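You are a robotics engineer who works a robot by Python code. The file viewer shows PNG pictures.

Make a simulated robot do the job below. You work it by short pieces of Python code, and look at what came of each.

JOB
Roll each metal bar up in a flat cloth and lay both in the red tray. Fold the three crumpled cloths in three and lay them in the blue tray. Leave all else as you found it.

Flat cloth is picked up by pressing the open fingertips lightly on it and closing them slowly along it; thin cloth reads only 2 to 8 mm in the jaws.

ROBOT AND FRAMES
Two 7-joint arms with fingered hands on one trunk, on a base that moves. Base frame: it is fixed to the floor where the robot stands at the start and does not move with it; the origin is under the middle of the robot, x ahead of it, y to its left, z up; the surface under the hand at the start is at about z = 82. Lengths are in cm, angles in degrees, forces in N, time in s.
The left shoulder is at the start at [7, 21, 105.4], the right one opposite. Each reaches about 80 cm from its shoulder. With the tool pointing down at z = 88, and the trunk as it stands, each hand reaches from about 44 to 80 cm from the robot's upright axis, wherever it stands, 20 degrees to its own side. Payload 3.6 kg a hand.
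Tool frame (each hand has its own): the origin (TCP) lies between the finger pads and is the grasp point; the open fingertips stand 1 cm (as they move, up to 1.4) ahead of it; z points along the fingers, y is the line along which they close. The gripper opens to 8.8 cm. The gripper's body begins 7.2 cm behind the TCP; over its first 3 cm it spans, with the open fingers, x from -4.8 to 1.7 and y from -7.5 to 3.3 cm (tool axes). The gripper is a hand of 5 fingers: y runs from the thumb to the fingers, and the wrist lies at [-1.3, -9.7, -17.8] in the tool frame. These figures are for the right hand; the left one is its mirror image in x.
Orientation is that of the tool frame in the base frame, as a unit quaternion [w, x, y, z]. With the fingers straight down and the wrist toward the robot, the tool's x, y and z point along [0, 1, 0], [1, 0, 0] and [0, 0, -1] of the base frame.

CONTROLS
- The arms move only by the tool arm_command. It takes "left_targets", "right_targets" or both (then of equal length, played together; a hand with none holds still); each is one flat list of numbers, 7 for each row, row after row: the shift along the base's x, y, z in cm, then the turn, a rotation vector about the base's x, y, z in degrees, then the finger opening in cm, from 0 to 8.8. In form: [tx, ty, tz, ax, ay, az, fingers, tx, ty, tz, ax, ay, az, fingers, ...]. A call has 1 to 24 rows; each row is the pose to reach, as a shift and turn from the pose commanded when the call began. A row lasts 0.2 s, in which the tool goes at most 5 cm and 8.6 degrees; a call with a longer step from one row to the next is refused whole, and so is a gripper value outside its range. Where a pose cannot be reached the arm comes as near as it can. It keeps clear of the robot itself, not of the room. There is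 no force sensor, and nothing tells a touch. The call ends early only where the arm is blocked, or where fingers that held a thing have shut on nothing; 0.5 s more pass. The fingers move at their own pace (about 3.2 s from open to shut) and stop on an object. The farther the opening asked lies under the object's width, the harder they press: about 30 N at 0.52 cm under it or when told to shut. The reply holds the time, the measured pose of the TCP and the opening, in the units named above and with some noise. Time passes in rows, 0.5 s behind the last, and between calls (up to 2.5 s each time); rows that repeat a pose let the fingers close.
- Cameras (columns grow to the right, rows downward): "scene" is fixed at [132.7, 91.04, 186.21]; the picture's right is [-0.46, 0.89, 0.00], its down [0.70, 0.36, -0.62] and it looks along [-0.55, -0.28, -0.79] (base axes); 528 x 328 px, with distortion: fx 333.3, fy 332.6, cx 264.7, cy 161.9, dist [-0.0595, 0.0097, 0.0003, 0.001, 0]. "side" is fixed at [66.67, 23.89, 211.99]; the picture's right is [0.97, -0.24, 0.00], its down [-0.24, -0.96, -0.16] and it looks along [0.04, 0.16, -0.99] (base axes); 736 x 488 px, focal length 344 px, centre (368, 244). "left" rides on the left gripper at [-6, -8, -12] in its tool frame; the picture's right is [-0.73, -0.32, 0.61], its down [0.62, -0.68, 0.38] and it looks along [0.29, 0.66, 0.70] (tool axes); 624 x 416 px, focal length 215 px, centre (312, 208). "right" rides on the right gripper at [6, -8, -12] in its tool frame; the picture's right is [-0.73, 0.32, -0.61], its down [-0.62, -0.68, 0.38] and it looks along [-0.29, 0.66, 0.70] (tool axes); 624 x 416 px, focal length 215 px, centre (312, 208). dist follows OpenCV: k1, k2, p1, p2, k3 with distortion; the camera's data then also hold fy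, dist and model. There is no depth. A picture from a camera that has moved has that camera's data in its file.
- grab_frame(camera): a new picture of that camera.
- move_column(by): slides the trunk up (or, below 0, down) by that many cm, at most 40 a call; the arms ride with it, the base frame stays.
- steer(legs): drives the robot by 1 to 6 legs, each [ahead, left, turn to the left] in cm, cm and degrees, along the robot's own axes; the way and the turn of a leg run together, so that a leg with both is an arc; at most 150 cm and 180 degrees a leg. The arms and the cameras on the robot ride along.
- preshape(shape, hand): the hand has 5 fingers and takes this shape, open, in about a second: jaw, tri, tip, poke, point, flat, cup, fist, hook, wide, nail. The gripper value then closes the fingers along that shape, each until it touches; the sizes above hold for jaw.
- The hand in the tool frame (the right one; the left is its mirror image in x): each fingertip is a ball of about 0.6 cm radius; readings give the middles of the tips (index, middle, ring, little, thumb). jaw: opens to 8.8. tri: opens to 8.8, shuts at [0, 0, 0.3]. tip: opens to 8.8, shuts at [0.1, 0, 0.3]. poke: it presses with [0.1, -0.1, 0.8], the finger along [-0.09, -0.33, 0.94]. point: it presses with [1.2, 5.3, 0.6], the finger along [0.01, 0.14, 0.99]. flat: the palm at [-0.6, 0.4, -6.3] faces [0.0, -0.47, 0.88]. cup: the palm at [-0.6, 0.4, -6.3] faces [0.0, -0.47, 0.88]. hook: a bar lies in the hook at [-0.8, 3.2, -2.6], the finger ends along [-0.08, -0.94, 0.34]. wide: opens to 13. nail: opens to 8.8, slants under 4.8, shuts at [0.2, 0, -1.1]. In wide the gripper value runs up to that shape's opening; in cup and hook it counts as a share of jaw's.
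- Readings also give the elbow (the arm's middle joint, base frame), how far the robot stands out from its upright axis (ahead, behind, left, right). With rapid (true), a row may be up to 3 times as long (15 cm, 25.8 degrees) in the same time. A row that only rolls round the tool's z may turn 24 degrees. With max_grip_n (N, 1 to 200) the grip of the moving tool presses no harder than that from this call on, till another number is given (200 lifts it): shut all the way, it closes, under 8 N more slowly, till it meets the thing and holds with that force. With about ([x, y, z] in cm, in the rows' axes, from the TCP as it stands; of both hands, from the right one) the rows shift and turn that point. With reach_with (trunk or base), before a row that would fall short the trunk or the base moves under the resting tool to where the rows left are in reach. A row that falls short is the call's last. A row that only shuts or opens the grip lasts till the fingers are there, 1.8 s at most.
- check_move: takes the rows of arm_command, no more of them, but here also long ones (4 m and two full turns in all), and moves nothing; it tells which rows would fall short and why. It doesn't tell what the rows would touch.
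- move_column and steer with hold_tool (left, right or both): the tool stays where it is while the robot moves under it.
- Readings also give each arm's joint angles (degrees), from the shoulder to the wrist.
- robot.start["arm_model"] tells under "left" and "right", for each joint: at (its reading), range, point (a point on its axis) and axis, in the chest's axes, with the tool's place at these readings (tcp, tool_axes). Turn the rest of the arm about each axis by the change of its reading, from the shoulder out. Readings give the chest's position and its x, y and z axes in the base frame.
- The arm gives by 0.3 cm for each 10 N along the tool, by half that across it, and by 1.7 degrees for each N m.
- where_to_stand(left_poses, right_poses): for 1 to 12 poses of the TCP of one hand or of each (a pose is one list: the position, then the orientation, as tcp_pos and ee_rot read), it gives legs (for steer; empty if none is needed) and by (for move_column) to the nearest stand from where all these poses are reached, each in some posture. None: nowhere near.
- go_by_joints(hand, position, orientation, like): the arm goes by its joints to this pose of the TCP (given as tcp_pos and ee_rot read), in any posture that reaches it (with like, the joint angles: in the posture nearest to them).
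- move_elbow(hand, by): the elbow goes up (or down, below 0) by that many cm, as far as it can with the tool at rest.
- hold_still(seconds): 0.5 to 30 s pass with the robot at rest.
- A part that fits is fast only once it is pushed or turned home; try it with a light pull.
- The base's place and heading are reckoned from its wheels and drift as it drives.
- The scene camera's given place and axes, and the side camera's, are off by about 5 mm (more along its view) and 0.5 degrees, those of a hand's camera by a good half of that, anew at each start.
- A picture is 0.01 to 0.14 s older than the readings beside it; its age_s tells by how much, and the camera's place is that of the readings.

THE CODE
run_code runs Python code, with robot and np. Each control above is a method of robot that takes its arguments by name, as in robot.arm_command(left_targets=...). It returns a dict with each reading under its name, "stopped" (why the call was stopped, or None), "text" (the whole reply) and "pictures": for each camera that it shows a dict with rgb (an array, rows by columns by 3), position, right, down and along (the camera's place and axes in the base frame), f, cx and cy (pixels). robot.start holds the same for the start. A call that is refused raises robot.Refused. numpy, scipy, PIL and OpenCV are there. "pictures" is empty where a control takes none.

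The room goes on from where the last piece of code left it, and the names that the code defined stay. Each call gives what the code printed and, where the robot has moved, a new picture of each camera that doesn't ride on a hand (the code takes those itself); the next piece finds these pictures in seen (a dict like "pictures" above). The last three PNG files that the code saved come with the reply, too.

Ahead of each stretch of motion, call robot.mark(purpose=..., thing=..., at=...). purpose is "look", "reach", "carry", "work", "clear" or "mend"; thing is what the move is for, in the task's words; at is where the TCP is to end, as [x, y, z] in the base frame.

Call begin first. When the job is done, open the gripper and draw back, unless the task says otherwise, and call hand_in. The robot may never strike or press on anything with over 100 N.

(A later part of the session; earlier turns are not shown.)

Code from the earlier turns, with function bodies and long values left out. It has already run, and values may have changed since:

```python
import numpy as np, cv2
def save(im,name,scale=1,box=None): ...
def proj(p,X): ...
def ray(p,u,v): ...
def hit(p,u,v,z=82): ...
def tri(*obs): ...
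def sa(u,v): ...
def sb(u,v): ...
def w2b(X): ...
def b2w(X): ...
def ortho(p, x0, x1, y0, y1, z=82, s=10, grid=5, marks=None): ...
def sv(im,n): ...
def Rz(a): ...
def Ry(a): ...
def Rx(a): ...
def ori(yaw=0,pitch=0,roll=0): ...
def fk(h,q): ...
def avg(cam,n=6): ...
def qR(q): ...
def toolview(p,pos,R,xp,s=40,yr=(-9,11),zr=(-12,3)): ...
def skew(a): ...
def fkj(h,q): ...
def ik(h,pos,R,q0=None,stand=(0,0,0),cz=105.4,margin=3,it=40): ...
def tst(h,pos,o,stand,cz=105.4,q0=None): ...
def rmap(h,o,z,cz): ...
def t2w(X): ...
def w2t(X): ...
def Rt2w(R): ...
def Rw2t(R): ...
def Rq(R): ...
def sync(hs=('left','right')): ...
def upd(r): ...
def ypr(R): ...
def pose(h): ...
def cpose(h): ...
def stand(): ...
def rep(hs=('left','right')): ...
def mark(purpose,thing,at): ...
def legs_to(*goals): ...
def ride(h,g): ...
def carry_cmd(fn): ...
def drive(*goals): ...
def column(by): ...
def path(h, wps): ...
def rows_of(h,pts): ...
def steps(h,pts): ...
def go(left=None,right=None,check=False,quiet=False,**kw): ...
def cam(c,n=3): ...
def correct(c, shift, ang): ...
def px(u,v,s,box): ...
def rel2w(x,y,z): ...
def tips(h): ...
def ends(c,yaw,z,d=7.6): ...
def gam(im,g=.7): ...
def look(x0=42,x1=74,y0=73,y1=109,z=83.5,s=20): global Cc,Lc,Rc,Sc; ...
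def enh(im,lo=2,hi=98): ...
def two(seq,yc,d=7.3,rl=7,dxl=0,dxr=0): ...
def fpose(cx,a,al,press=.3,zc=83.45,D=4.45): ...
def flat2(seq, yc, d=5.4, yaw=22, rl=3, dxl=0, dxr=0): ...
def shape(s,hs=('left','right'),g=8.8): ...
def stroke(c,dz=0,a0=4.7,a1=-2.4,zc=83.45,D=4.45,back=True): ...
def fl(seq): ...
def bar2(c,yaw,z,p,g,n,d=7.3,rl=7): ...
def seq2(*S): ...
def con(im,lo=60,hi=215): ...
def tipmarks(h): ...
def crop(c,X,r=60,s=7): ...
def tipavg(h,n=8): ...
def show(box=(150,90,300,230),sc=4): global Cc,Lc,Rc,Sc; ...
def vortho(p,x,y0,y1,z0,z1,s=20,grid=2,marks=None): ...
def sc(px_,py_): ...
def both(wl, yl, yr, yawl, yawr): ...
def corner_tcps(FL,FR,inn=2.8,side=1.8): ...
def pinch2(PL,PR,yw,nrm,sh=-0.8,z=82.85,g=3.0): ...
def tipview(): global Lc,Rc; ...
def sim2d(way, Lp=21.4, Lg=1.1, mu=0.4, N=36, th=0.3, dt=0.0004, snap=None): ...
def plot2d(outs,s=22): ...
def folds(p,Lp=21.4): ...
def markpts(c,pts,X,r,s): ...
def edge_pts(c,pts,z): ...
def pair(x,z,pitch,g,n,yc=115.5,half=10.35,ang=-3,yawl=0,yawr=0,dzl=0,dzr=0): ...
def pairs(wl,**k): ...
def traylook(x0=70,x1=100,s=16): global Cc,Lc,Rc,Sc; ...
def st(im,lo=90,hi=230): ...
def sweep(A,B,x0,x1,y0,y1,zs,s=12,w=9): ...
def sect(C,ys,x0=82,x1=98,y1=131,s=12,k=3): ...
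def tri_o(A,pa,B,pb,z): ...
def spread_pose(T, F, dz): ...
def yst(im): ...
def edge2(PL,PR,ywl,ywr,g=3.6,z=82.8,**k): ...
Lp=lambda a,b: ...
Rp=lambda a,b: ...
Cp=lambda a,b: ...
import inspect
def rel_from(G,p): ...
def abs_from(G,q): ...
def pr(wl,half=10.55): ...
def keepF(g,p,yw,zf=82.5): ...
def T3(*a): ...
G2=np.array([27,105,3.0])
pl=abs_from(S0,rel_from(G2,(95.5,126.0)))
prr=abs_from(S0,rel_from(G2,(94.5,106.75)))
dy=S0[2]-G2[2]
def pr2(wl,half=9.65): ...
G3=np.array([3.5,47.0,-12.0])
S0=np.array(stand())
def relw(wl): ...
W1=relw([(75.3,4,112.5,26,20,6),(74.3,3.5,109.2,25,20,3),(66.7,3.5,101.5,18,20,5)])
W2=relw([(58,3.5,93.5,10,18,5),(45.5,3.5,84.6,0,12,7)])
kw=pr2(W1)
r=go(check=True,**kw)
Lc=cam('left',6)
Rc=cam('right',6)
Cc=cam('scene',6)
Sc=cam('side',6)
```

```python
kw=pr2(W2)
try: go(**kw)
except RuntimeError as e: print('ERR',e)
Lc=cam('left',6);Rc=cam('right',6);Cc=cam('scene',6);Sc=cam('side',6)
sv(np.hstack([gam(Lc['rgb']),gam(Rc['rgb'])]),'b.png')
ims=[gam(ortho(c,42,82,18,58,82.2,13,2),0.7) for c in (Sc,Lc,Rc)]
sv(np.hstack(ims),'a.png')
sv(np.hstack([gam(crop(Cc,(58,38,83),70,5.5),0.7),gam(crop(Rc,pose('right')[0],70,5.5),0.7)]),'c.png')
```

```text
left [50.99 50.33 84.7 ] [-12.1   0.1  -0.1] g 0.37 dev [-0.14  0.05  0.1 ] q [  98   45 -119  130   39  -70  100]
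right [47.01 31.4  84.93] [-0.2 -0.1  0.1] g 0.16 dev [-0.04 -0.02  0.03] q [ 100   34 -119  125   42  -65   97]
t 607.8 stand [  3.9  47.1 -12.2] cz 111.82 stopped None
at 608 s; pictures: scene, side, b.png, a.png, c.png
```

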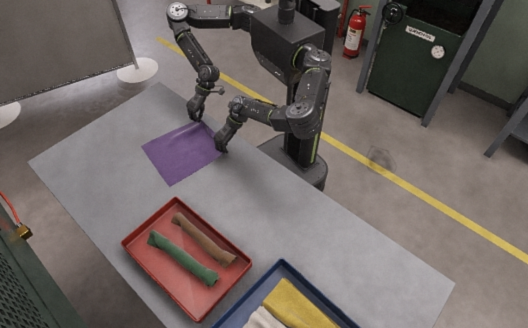

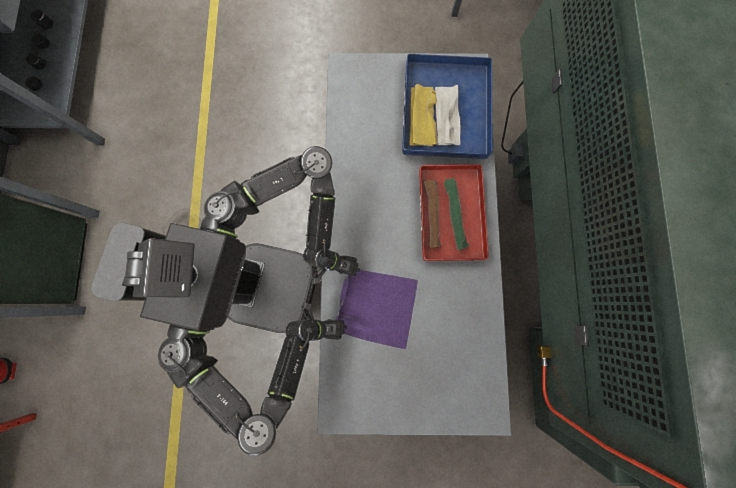

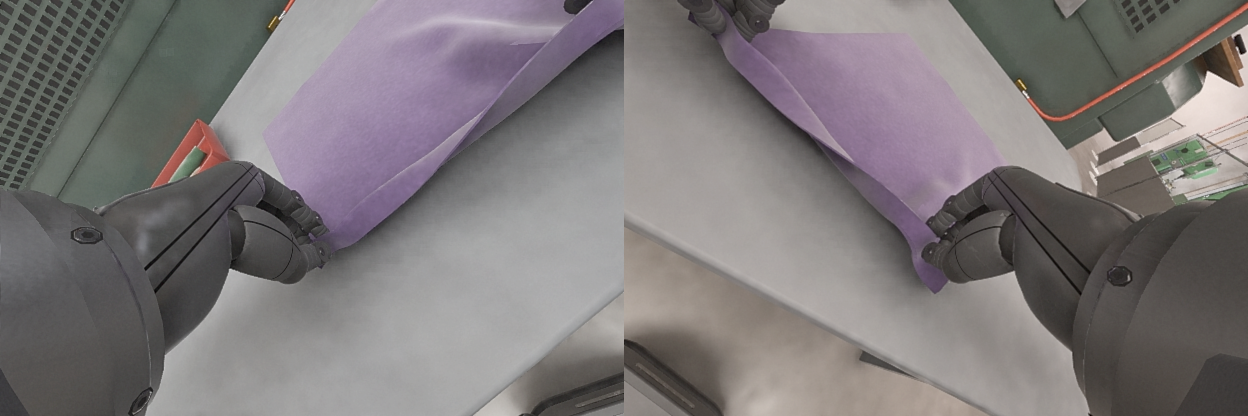

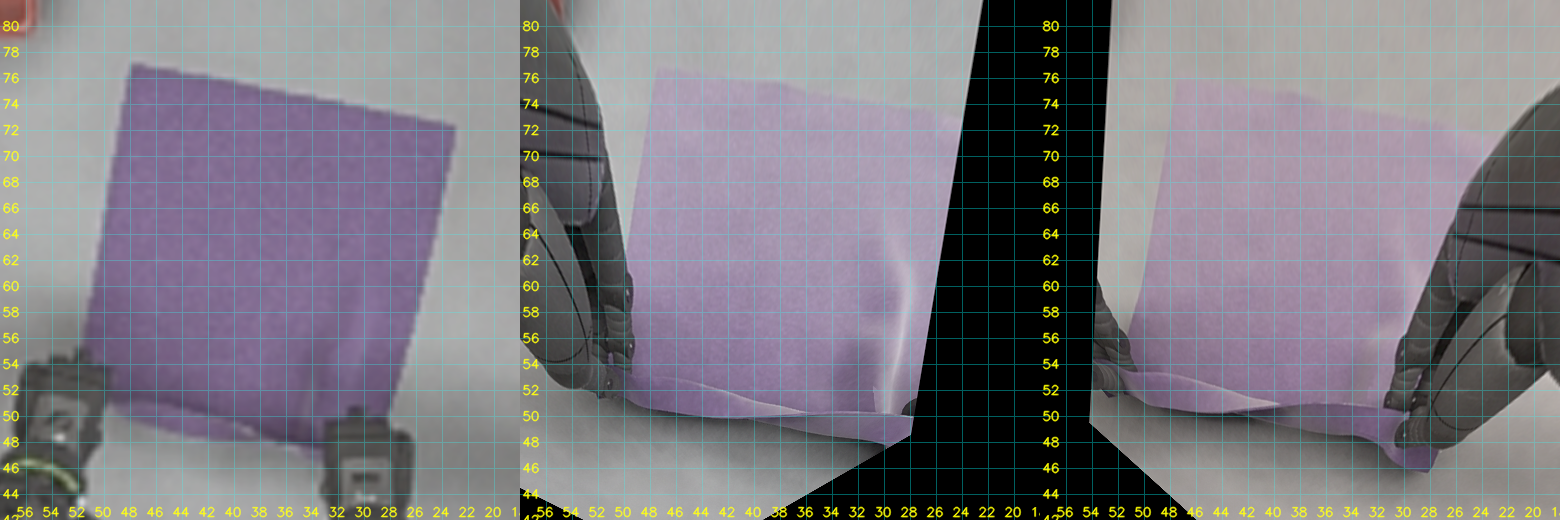

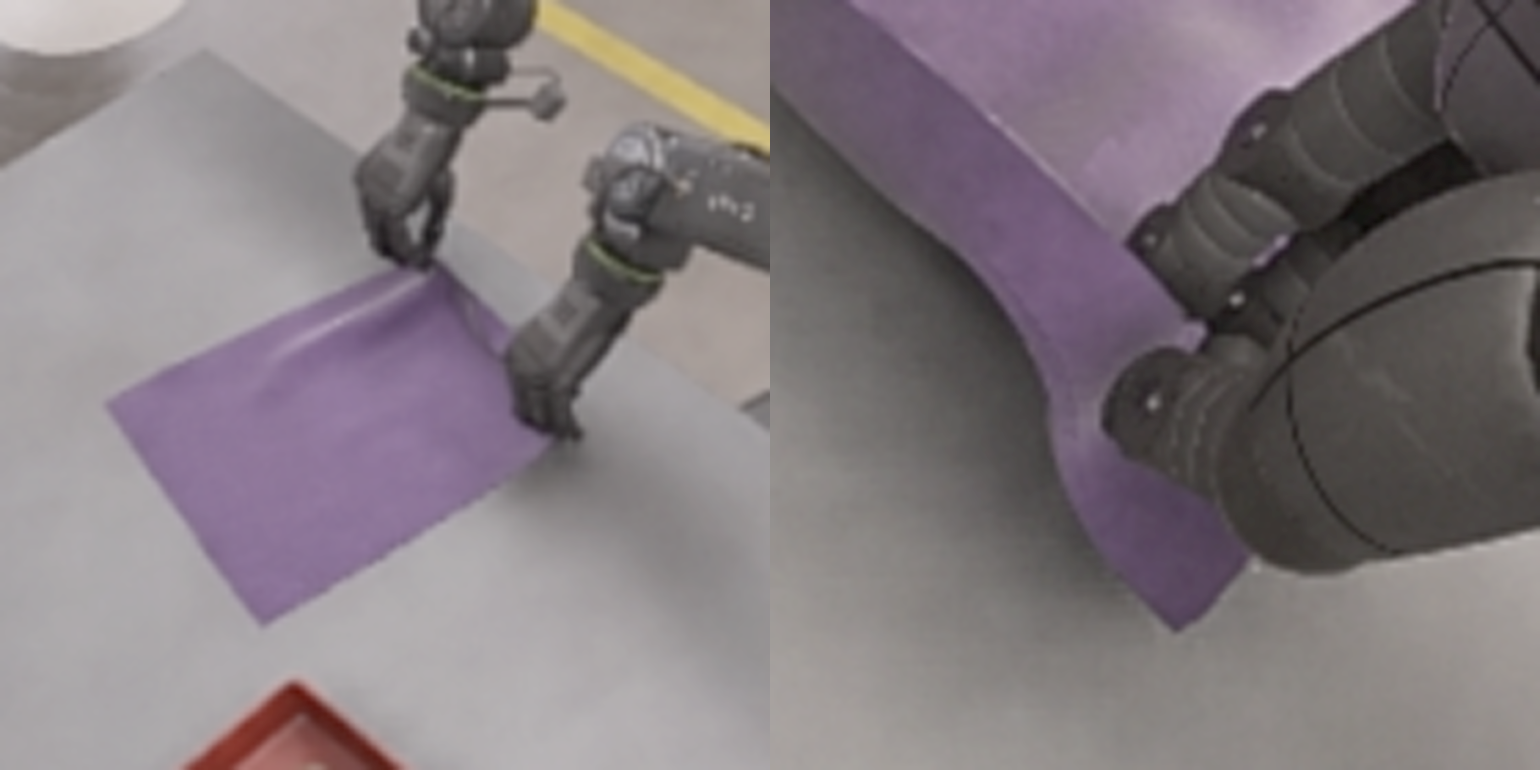

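```python
PL,PR,ywc,nrm,tt=corner_tcps(np.array([76.9,47.8]),np.array([72.2,22.7]),2.0,2.1)
print(PL,PR,ywc,nrm,tt)
mark('reach','purple cloth',((PL[0]+PR[0])/2,(PL[1]+PR[1])/2,82.8))
l0=cpose('left')[0];r0=cpose('right')[0];b_=-nrm[:2]
kw=dict(left=[((l0[0]+1.0*b_[0],l0[1]+1.0*b_[1],84.9),(-12,0),2.8,5),((l0[0]+0.8*b_[0],l0[1]+0.8*b_[1],89.5),(-12,1),3.4,3),((64,48,91),(ywc,2),3.9,4),((PL[0],PL[1],86.5),(ywc,1),3.9,5)],
        right=[((r0[0]+1.2*b_[0],r0[1]+1.2*b_[1],85.2),(0,0),2.8,5),((r0[0]+1.2*b_[0],r0[1]+1.2*b_[1],89.8),(-2,1),3.4,3),((60,28,91),(ywc+2,2),3.9,4),((PR[0],PR[1],86.5),(ywc,1),3.9,5)])
r=go(check=True,**kw);print(r['text'][:100])
if 'every row is in reach' in r['text']:
    try: go(**kw)
    except RuntimeError as e: print('ERR',e)
Lc=cam('left',6);Rc=cam('right',6);Cc=cam('scene',6);Sc=cam('side',6)
sv(np.hstack([gam(Lc['rgb']),gam(Rc['rgb'])]),'b.png')
a=gam(ortho(Lc,67,81,39,53,82.2,50,1,[(t[0],t[1]) for t in tips('left')]),0.9)
b=gam(ortho(Rc,63,77,18,32,82.2,50,1,[(t[0],t[1]) for t in tips('right')]),0.9)
sv(np.hstack([a,b]),'a.png')
sv(np.hstack([gam(crop(Cc,(58,38,83),70,5.5),0.7),gam(crop(Sc,(58,38,83),70,5.5),0.7)]),'c.png')
```

```text
[74.54765763 46.10397955] [70.62067641 25.13222881] -10.605872312862411 [ 0.98291649 -0.18405209] [0.18405209 0.98291649]
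left rows 17 max step 4.6 cm 0.4 deg
right rows 17 max step 4.8 cm 1.7 deg
every row is in reach
left fingertips at the last pose, as now bent (base frame): [[85.3, 27.1, 86.3], [85.7, 28.6, 86.2], [85.9, 30.0, 86.5], [86.6, 31.1, 87.5], [84.5, 28.0, 86.4]]
right fingertips at the last pose, as now bent (base frame): [[76.8, 8.8, 86.3], [76.1, 7.4, 86.4], [75.2, 6.3, 86.5], [74.8, 5.2, 87.6], [76.0, 8.3, 86.6]]
every row is in reach
left fingertips at the last pose, as now bent (base frame): [[85.3, 27.1, 86.3
left [74.45 46.16 86.58] [-10.8   1.3  -0. ] g 3.83 dev [-0.1   0.06  0.08] q [  94   25 -113   69   67  -48   61]
right [70.57 25.03 86.55] [-10.5   1.   -0.2] g 3.81 dev [-0.05 -0.1   0.05] q [  94   14 -113   61   70  -48   60]
t 611.9 stand [  3.9  47.1 -12.2] cz 111.66 stopped None
at 612 s; pictures: scene, side, b.png, a.png, c.png
```

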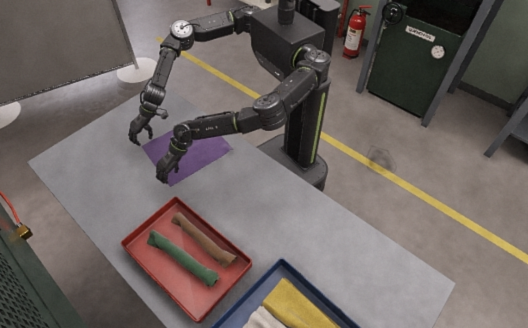

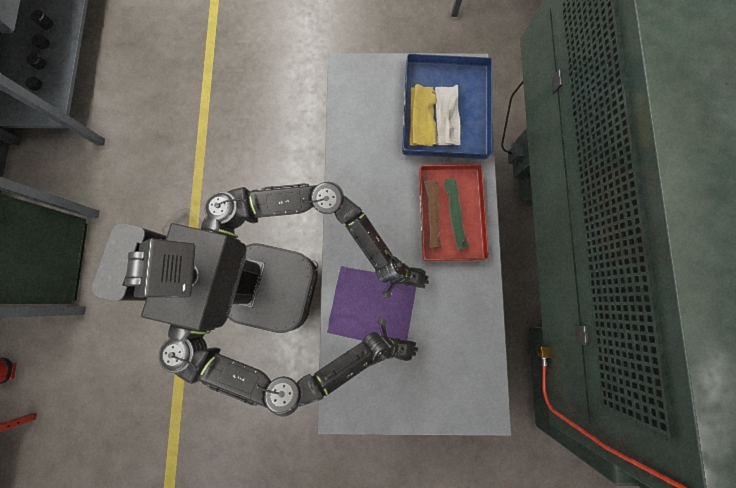

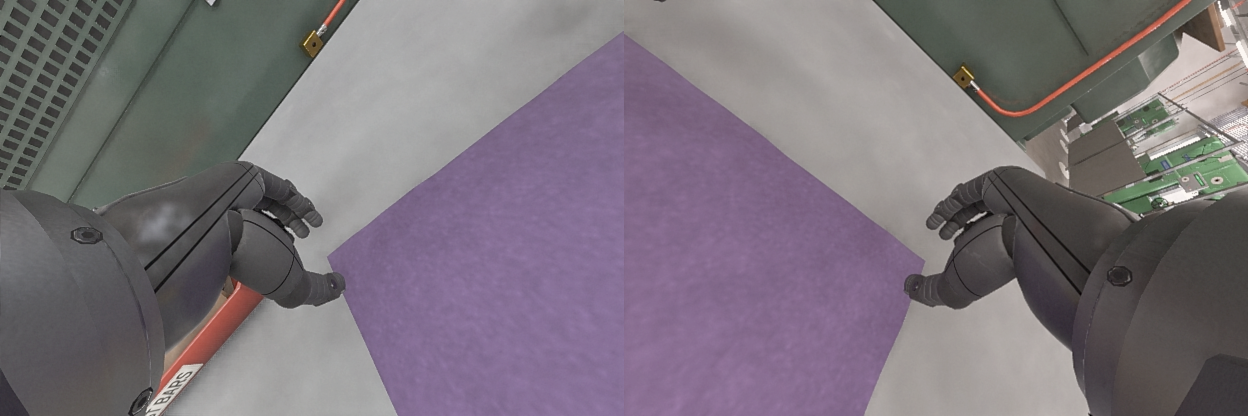

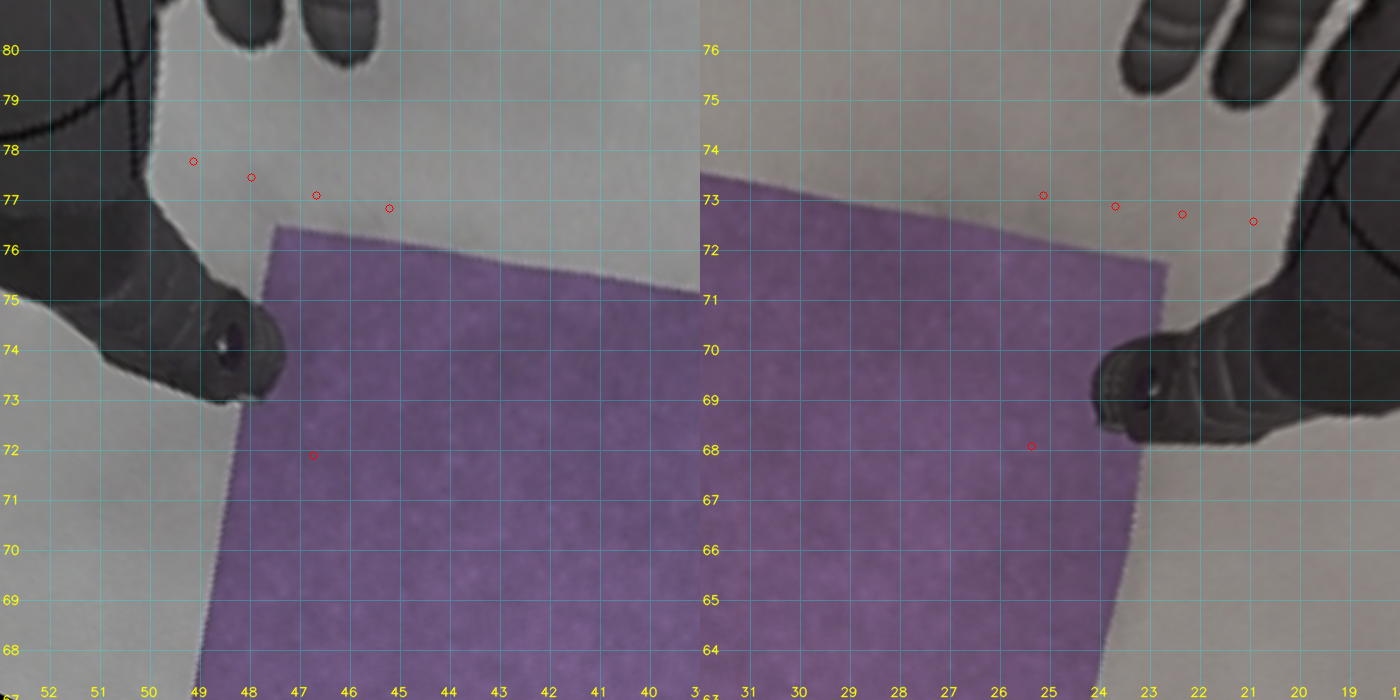

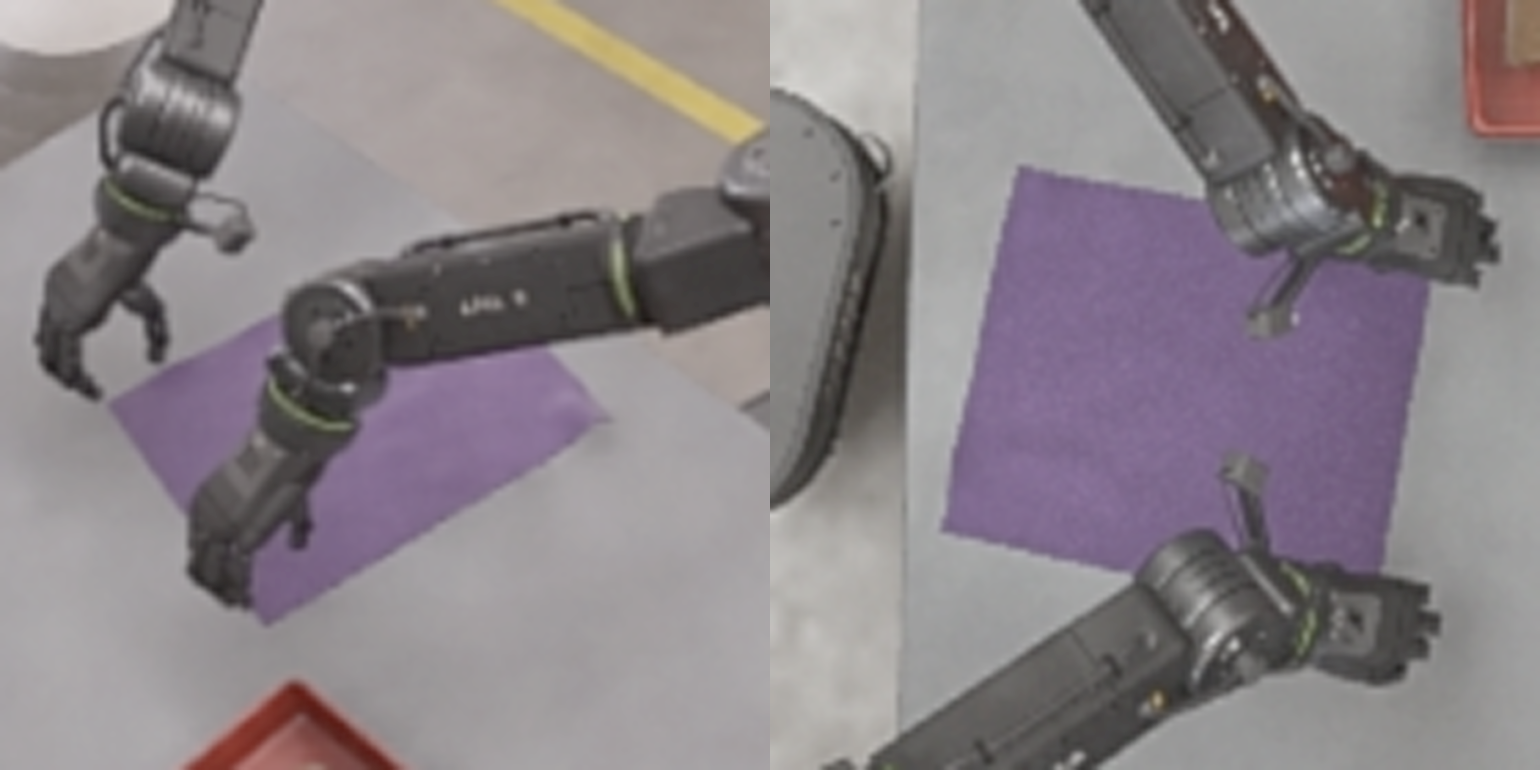

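```python
PL,PR,ywc,nrm,tt=corner_tcps(np.array([76.5,47.45]),np.array([71.72,22.65]),1.9,2.0)
print(PL,PR,ywc)
def one(P): return [((P[0],P[1],84.0),(ywc,1.0),3.7,2),((P[0],P[1],82.8),(ywc,1.0),3.7,2),(None,None,3.7,1),(None,None,0,14),(None,None,0,2)]
try: go(left=one(PL),right=one(PR),max_grip_n=10)
except RuntimeError as e: print('ERR',e)
Lc=cam('left',6);Rc=cam('right',6)
print(tips('left').round(2));print(tips('right').round(2))
sv(np.hstack([gam(crop(Lc,pose('left')[0],60,6.5),0.8),gam(crop(Rc,pose('right')[0],60,6.5),0.7)]),'a.png')
sv(np.hstack([gam(Lc['rgb']),gam(Rc['rgb'])]),'b.png')
```

```text
[74.25582102 45.8457367 ] [70.23285529 24.97344585] -10.909518107935355
left [74.17 45.88 83.  ] [-10.8   1.4   0.1] g 0.79 dev [-0.09  0.03  0.2 ] q [  90   24 -113   67   63  -45   64]
right [70.25 24.92 82.9 ] [-10.8   1.1   0.1] g 0.97 dev [ 0.01 -0.05  0.1 ] q [  90   14 -114   59   66  -45   62]
t 618.3 stand [  3.9  47.1 -12.2] cz 111.67 stopped None
[[74.91 45.2  82.68]
 [75.09 46.6  82.83]
 [75.   48.09 83.02]
 [75.49 49.23 83.95]
 [73.71 45.83 82.91]]
[[71.23 25.15 82.7 ]
 [70.92 23.91 82.75]
 [70.32 22.58 82.85]
 [70.33 21.26 83.89]
 [69.92 25.15 82.87]]
at 618 s; pictures: scene, side, a.png, b.png
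```

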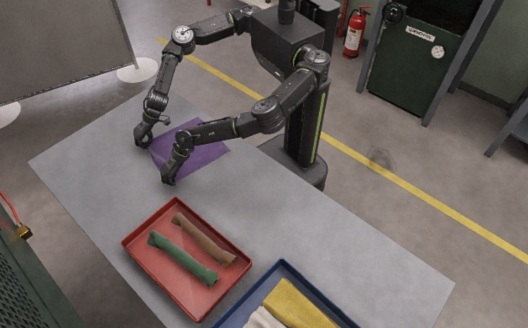

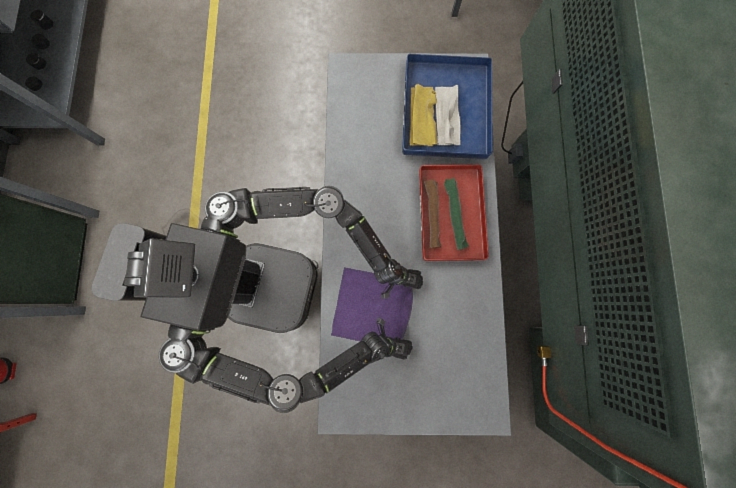

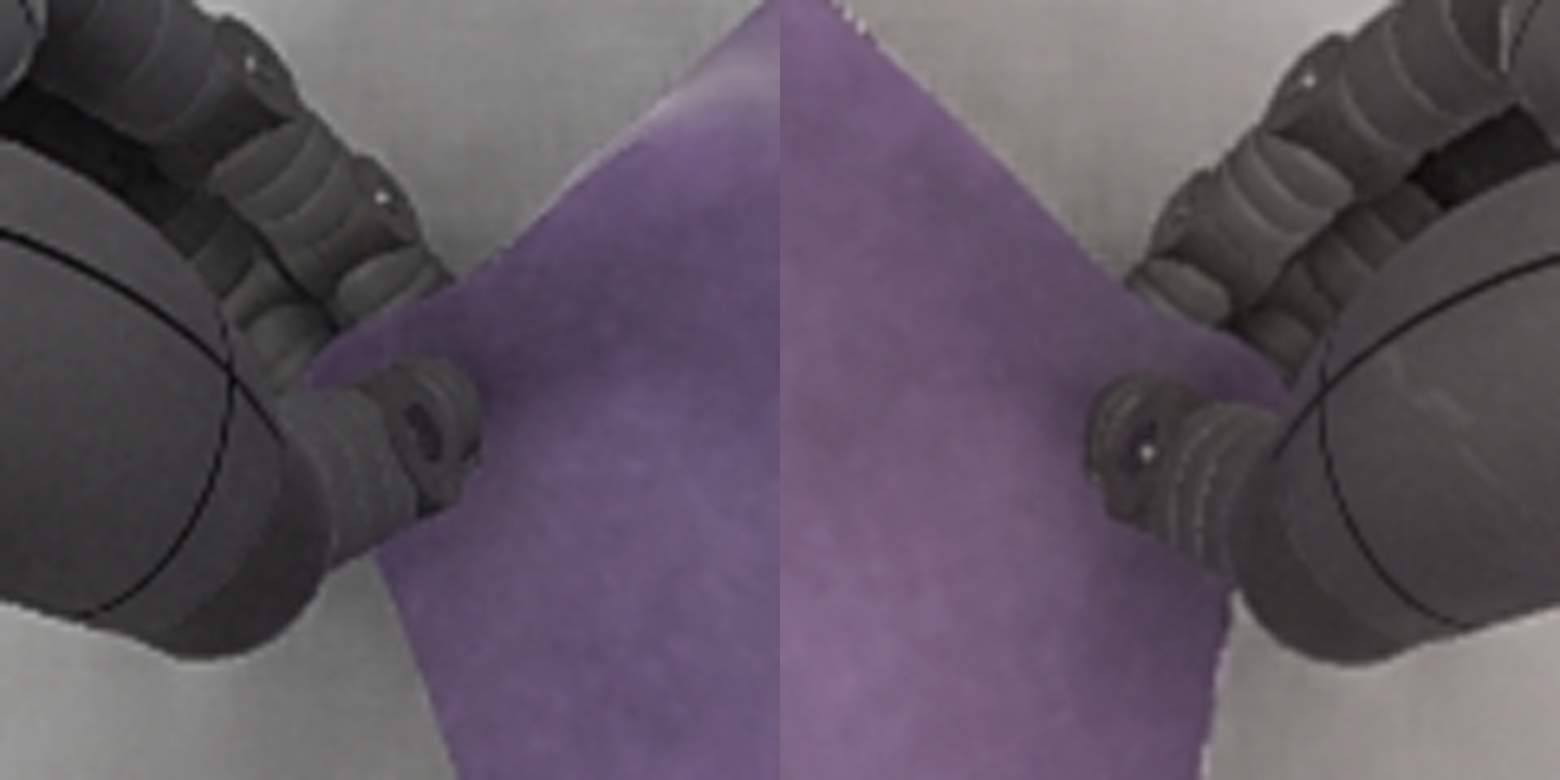

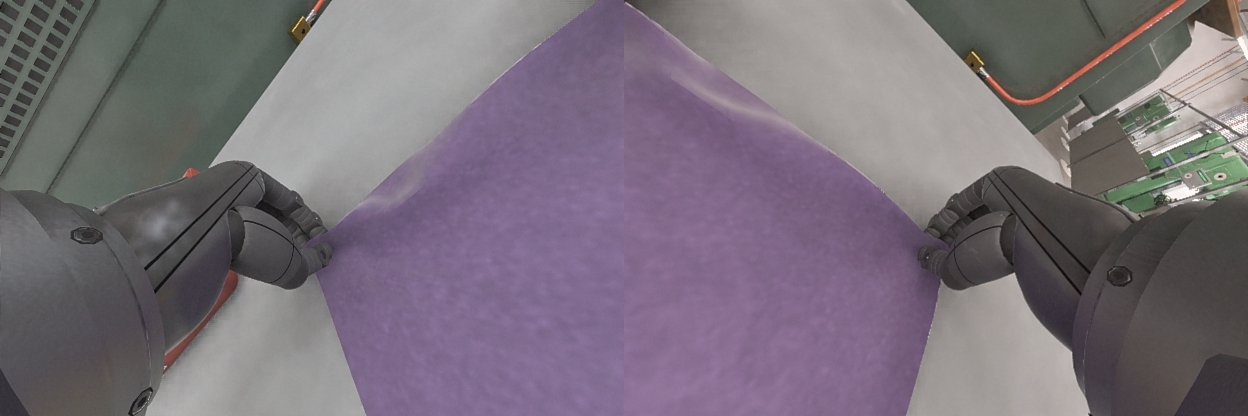

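```python
G2=np.array([27,104.5,2.0]);S0=np.array(stand())
m=abs_from(S0,rel_from(G2,(95.5,115.1)));yaw_=-3+S0[2]-G2[2]
print(m,yaw_)
mark('carry','purple cloth',(95.5,115.1,116))
kw=pr([(71.7,35.5,86.5,-11,2,3),(67.8,37.2,99,-13,10,6),(m[0],m[1],116,yaw_,22,9)],half=10.45)
r=go(check=True,**kw);print(r['text'][:100])
if 'every row is in reach' in r['text']:
    try: go(**kw)
    except RuntimeError as e: print('ERR',e)
Lc=cam('left',6);Rc=cam('right',6);Cc=cam('scene',6);Sc=cam('side',6)
sv(np.hstack([gam(crop(Lc,pose('left')[0],60,6.5),0.8),gam(crop(Rc,pose('right')[0],60,6.5),0.7)]),'a.png')
sv(np.hstack([gam(Lc['rgb']),gam(Rc['rgb'])]),'b.png')
sv(np.hstack([gam(crop(Cc,(72,39,102),70,5.5),0.7),gam(crop(Sc,(72,39,105),70,5.5),0.7)]),'c.png')
```

```text
[72.89716283 40.5295818 ] -17.200000000000003
left rows 18 max step 2.4 cm 1.4 deg
right rows 18 max step 2.5 cm 1.4 deg
every row is in reach
left fingertips at the last pose, as now bent (base frame): [[87.6, 31.1, 116.1], [88.2, 32.4, 116.1], [88.6, 33.8, 116.2], [89.2, 35.0, 117.2], [86.8, 32.1, 115.9]]
right fingertips at the last pose, as now bent (base frame): [[77.5, 13.8, 116.2], [76.8, 12.7, 116.2], [75.8, 11.7, 116.3], [74.9, 10.6, 117.3], [76.3, 14.2, 115.9]]
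every row is in reach
left fingertips at the last pose, as now bent (base frame): [[87.6, 31.1, 116.
left [ 75.92  50.61 116.06] [-17.2  22.5  -0.2] g 0.79 dev [-0.06  0.1   0.06] q [ 119   38 -103   79   72  -52   46]
right [ 69.79  30.53 116.03] [-17.2  22.2   0. ] g 0.74 dev [-0.01 -0.02  0.03] q [ 121   12 -105   72   66  -67   73]
t 622.7 stand [  3.9  47.1 -12.2] cz 111.65 stopped None
at 627 s; pictures: scene, side, a.png, b.png, c.png
```

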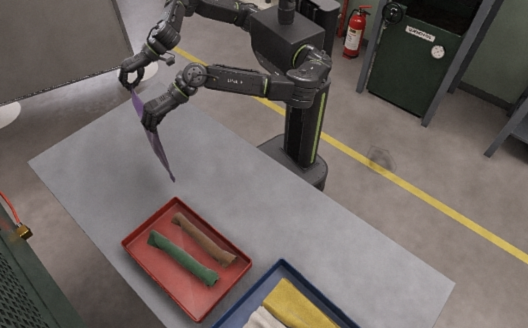

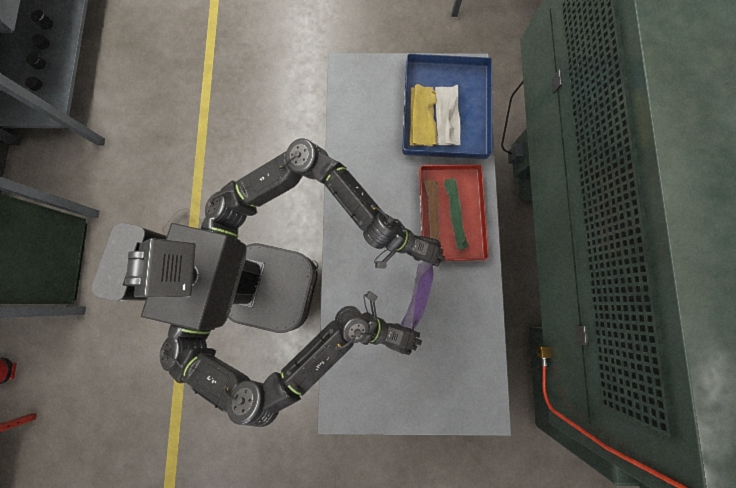

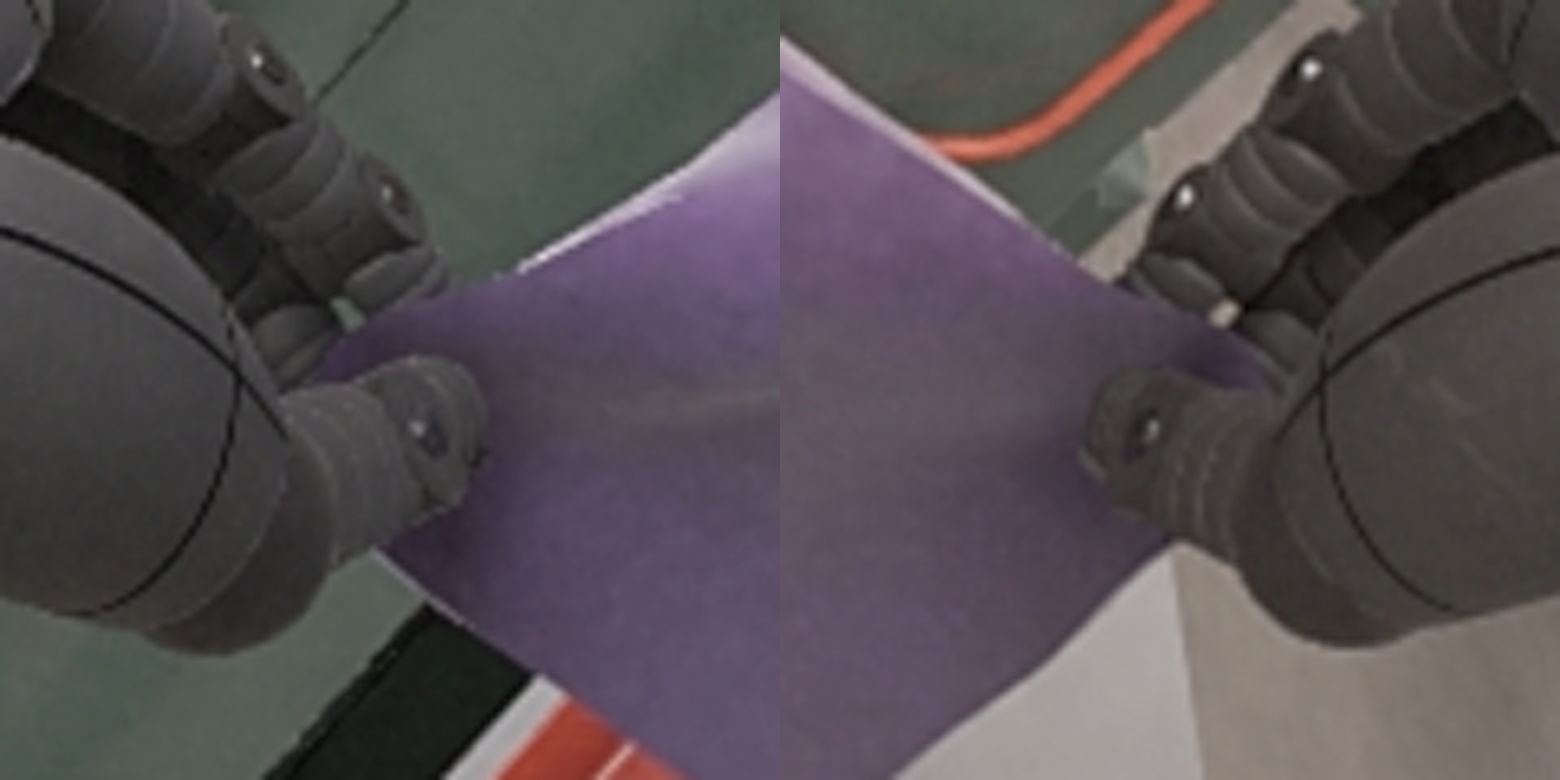

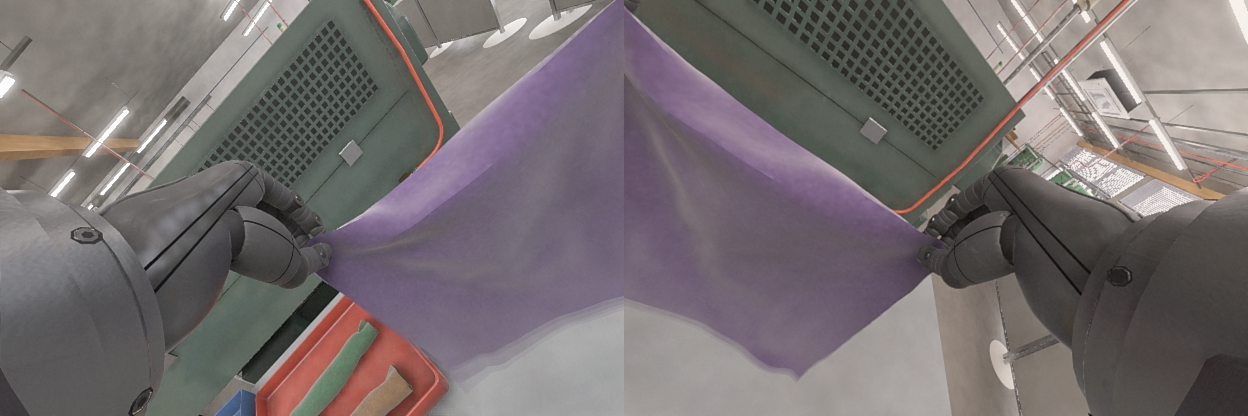

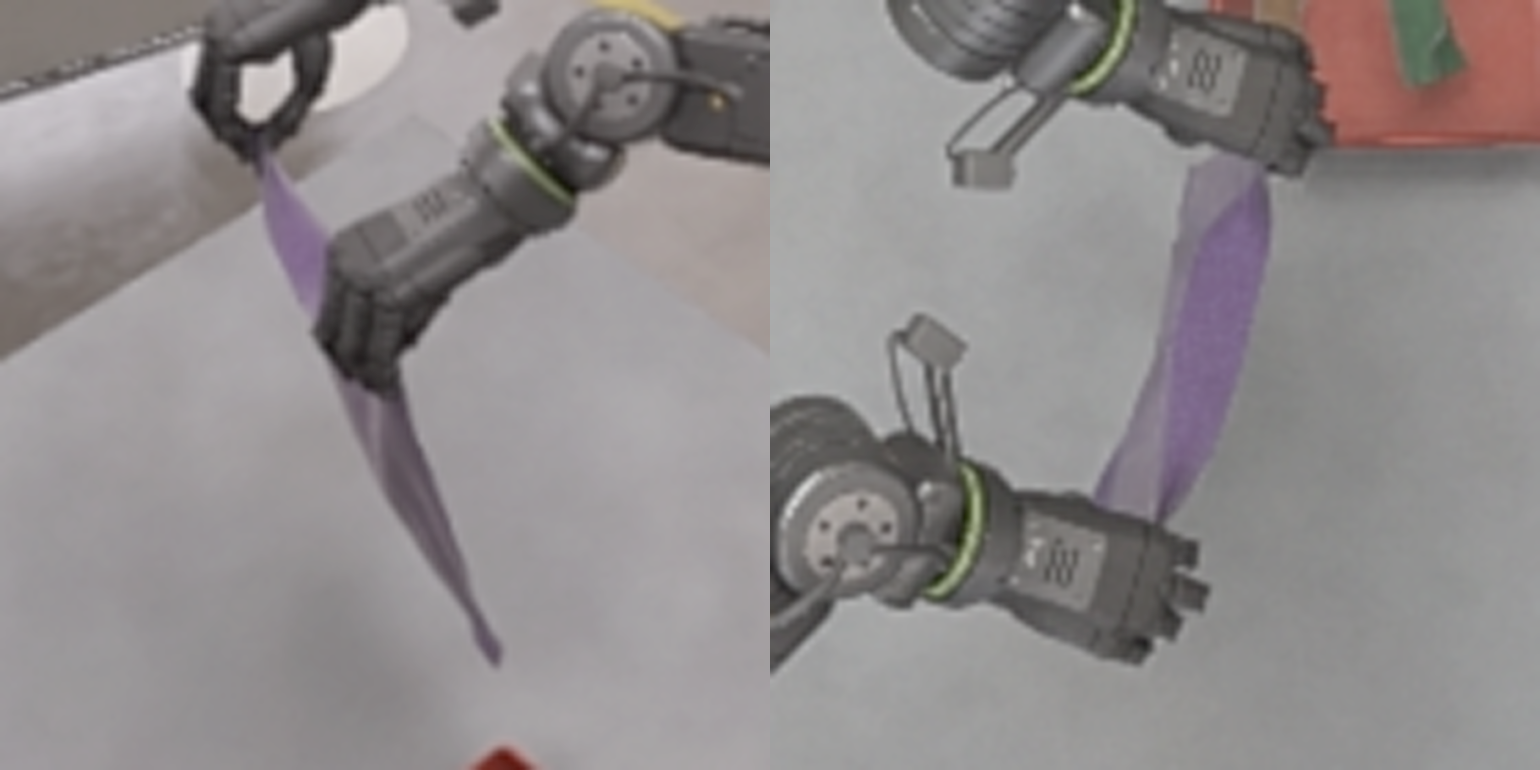

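```python
drive(tuple(G2));sync();rep()
Lc=cam('left',4);Rc=cam('right',4);Cc=cam('scene',4);Sc=cam('side',4)
sv(np.hstack([gam(Lc['rgb']),gam(Rc['rgb'])]),'b.png')
ims=[gam(ortho(c,68,112,94,142,82.3,11,2),0.7) for c in (Sc,Lc,Rc)]
sv(np.hstack(ims),'a.png')
sv(np.hstack([gam(crop(Cc,(95,110,102),90,4.3),0.7),gam(crop(Sc,(92,115,95),70,5.53),0.7)[:774,:774]]),'c.png')
```

```text
[[18.0, 59.4, 14.2]]
left [ 96.38 126.46 115.96] [-2.9 22.3 -0.2] g 0.79 dev [-0.09  0.08  0.06] q [ 119   38 -103   79   72  -52   46]
right [ 95.42 105.53 115.96] [-3.  21.9 -0.1] g 0.74 dev [-0.01 -0.02  0.03] q [ 121   13 -105   72   66  -67   73]
t 633.1 stand [ 27.4 104.9   2.1] cz 111.65 stopped None
left [ 96.38 126.46 115.96] [-2.9 22.3 -0.2] g 0.79 dev [0. 0. 0.] q [ 119   38 -103   79   72  -52   46]
right [ 95.42 105.53 115.96] [-3.  21.9 -0.1] g 0.74 dev [0. 0. 0.] q [ 121   13 -105   72   66  -67   73]
t 633.1 stand [ 27.4 104.9   2.1] cz 111.65 stopped None
at 635 s; pictures: scene, side, b.png, a.png, c.png
```

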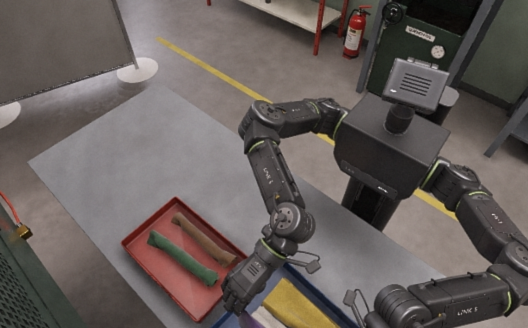

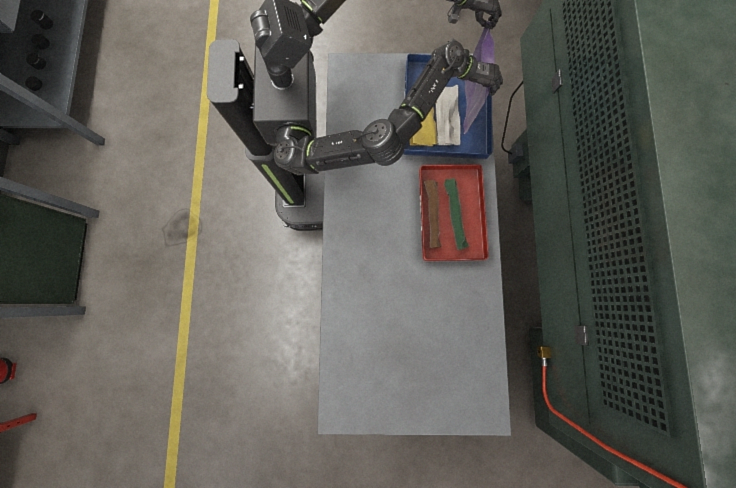

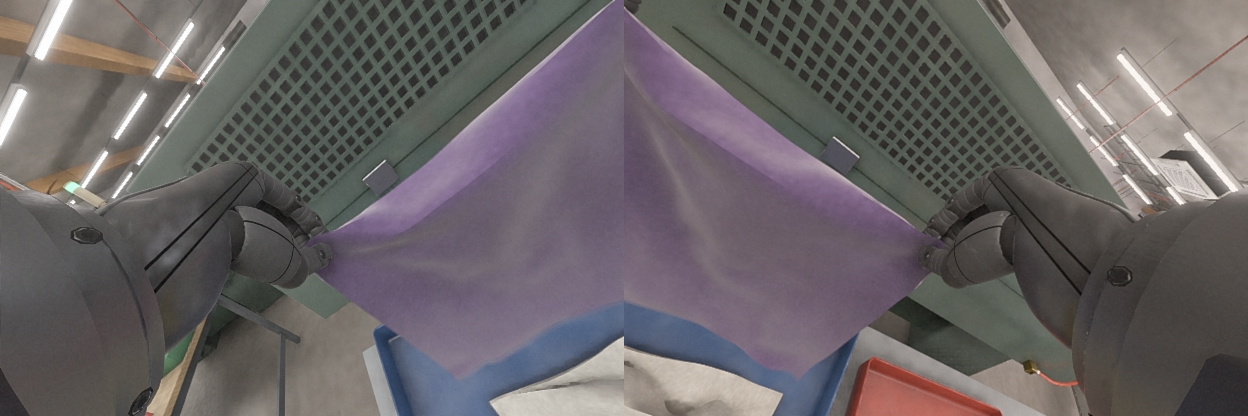

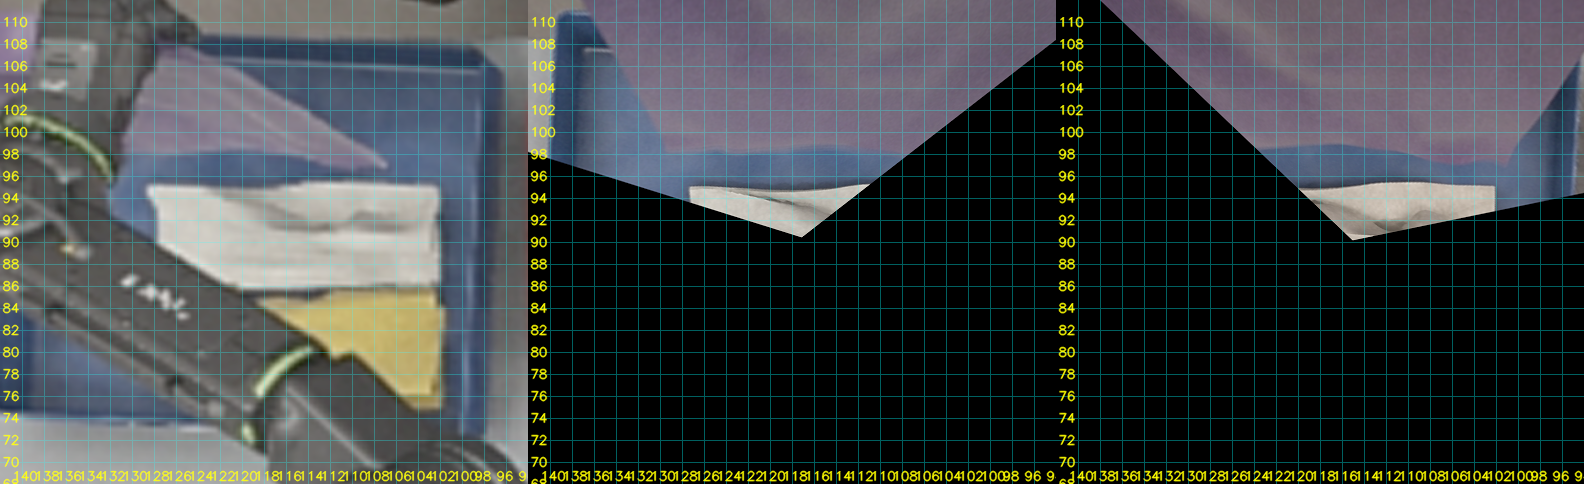

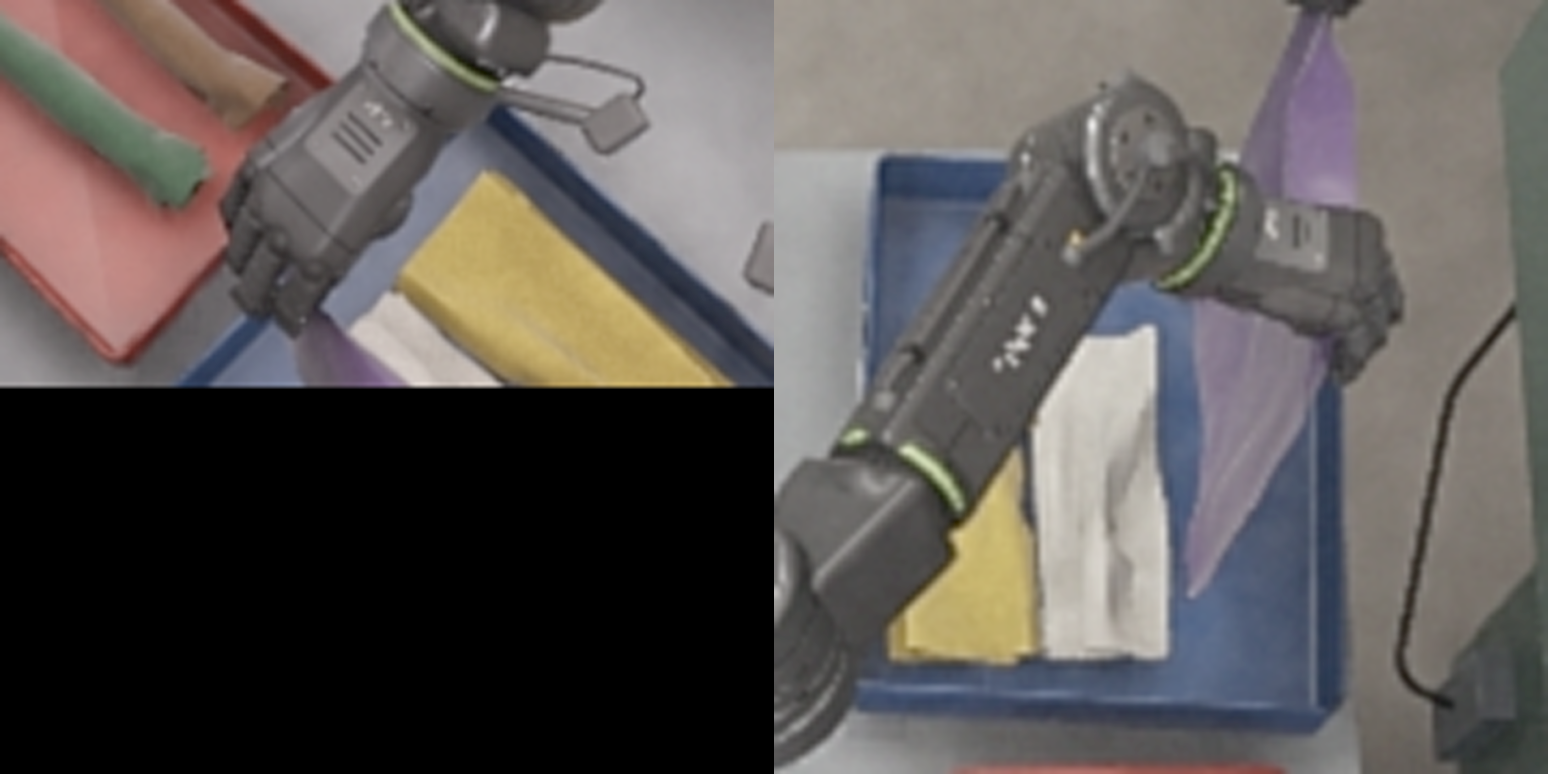

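```python
ps=proj(Sc,w2b(np.array([92,115,95.])))
print('RB',T3((Rc,798-624,379),(Sc,ps[0]-70+(1190-774)/5.53,ps[1]-70+597/5.53)))
# bottom hem seen from both hand cams: compare at several heights
rows=[]
for z in (88.5,89.5,90.5):
    rows.append(np.hstack([gam(ortho(c,92,102,100,132,z,16,2),0.8) for c in (Lc,Rc,Sc)]))
sv(np.vstack(rows),'a.png')
sv(np.hstack([gam(ortho(Sc,92,112,94,142,z,16,2),0.6) for z in (82.3,86.7)]),'b.png')
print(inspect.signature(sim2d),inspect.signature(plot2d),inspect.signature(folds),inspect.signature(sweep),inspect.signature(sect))
```

```text
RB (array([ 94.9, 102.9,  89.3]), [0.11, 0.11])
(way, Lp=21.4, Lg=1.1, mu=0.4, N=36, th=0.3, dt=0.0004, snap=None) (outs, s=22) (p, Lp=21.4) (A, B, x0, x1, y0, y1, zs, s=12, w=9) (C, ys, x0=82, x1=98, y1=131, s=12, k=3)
at 635 s; pictures: a.png, b.png
```

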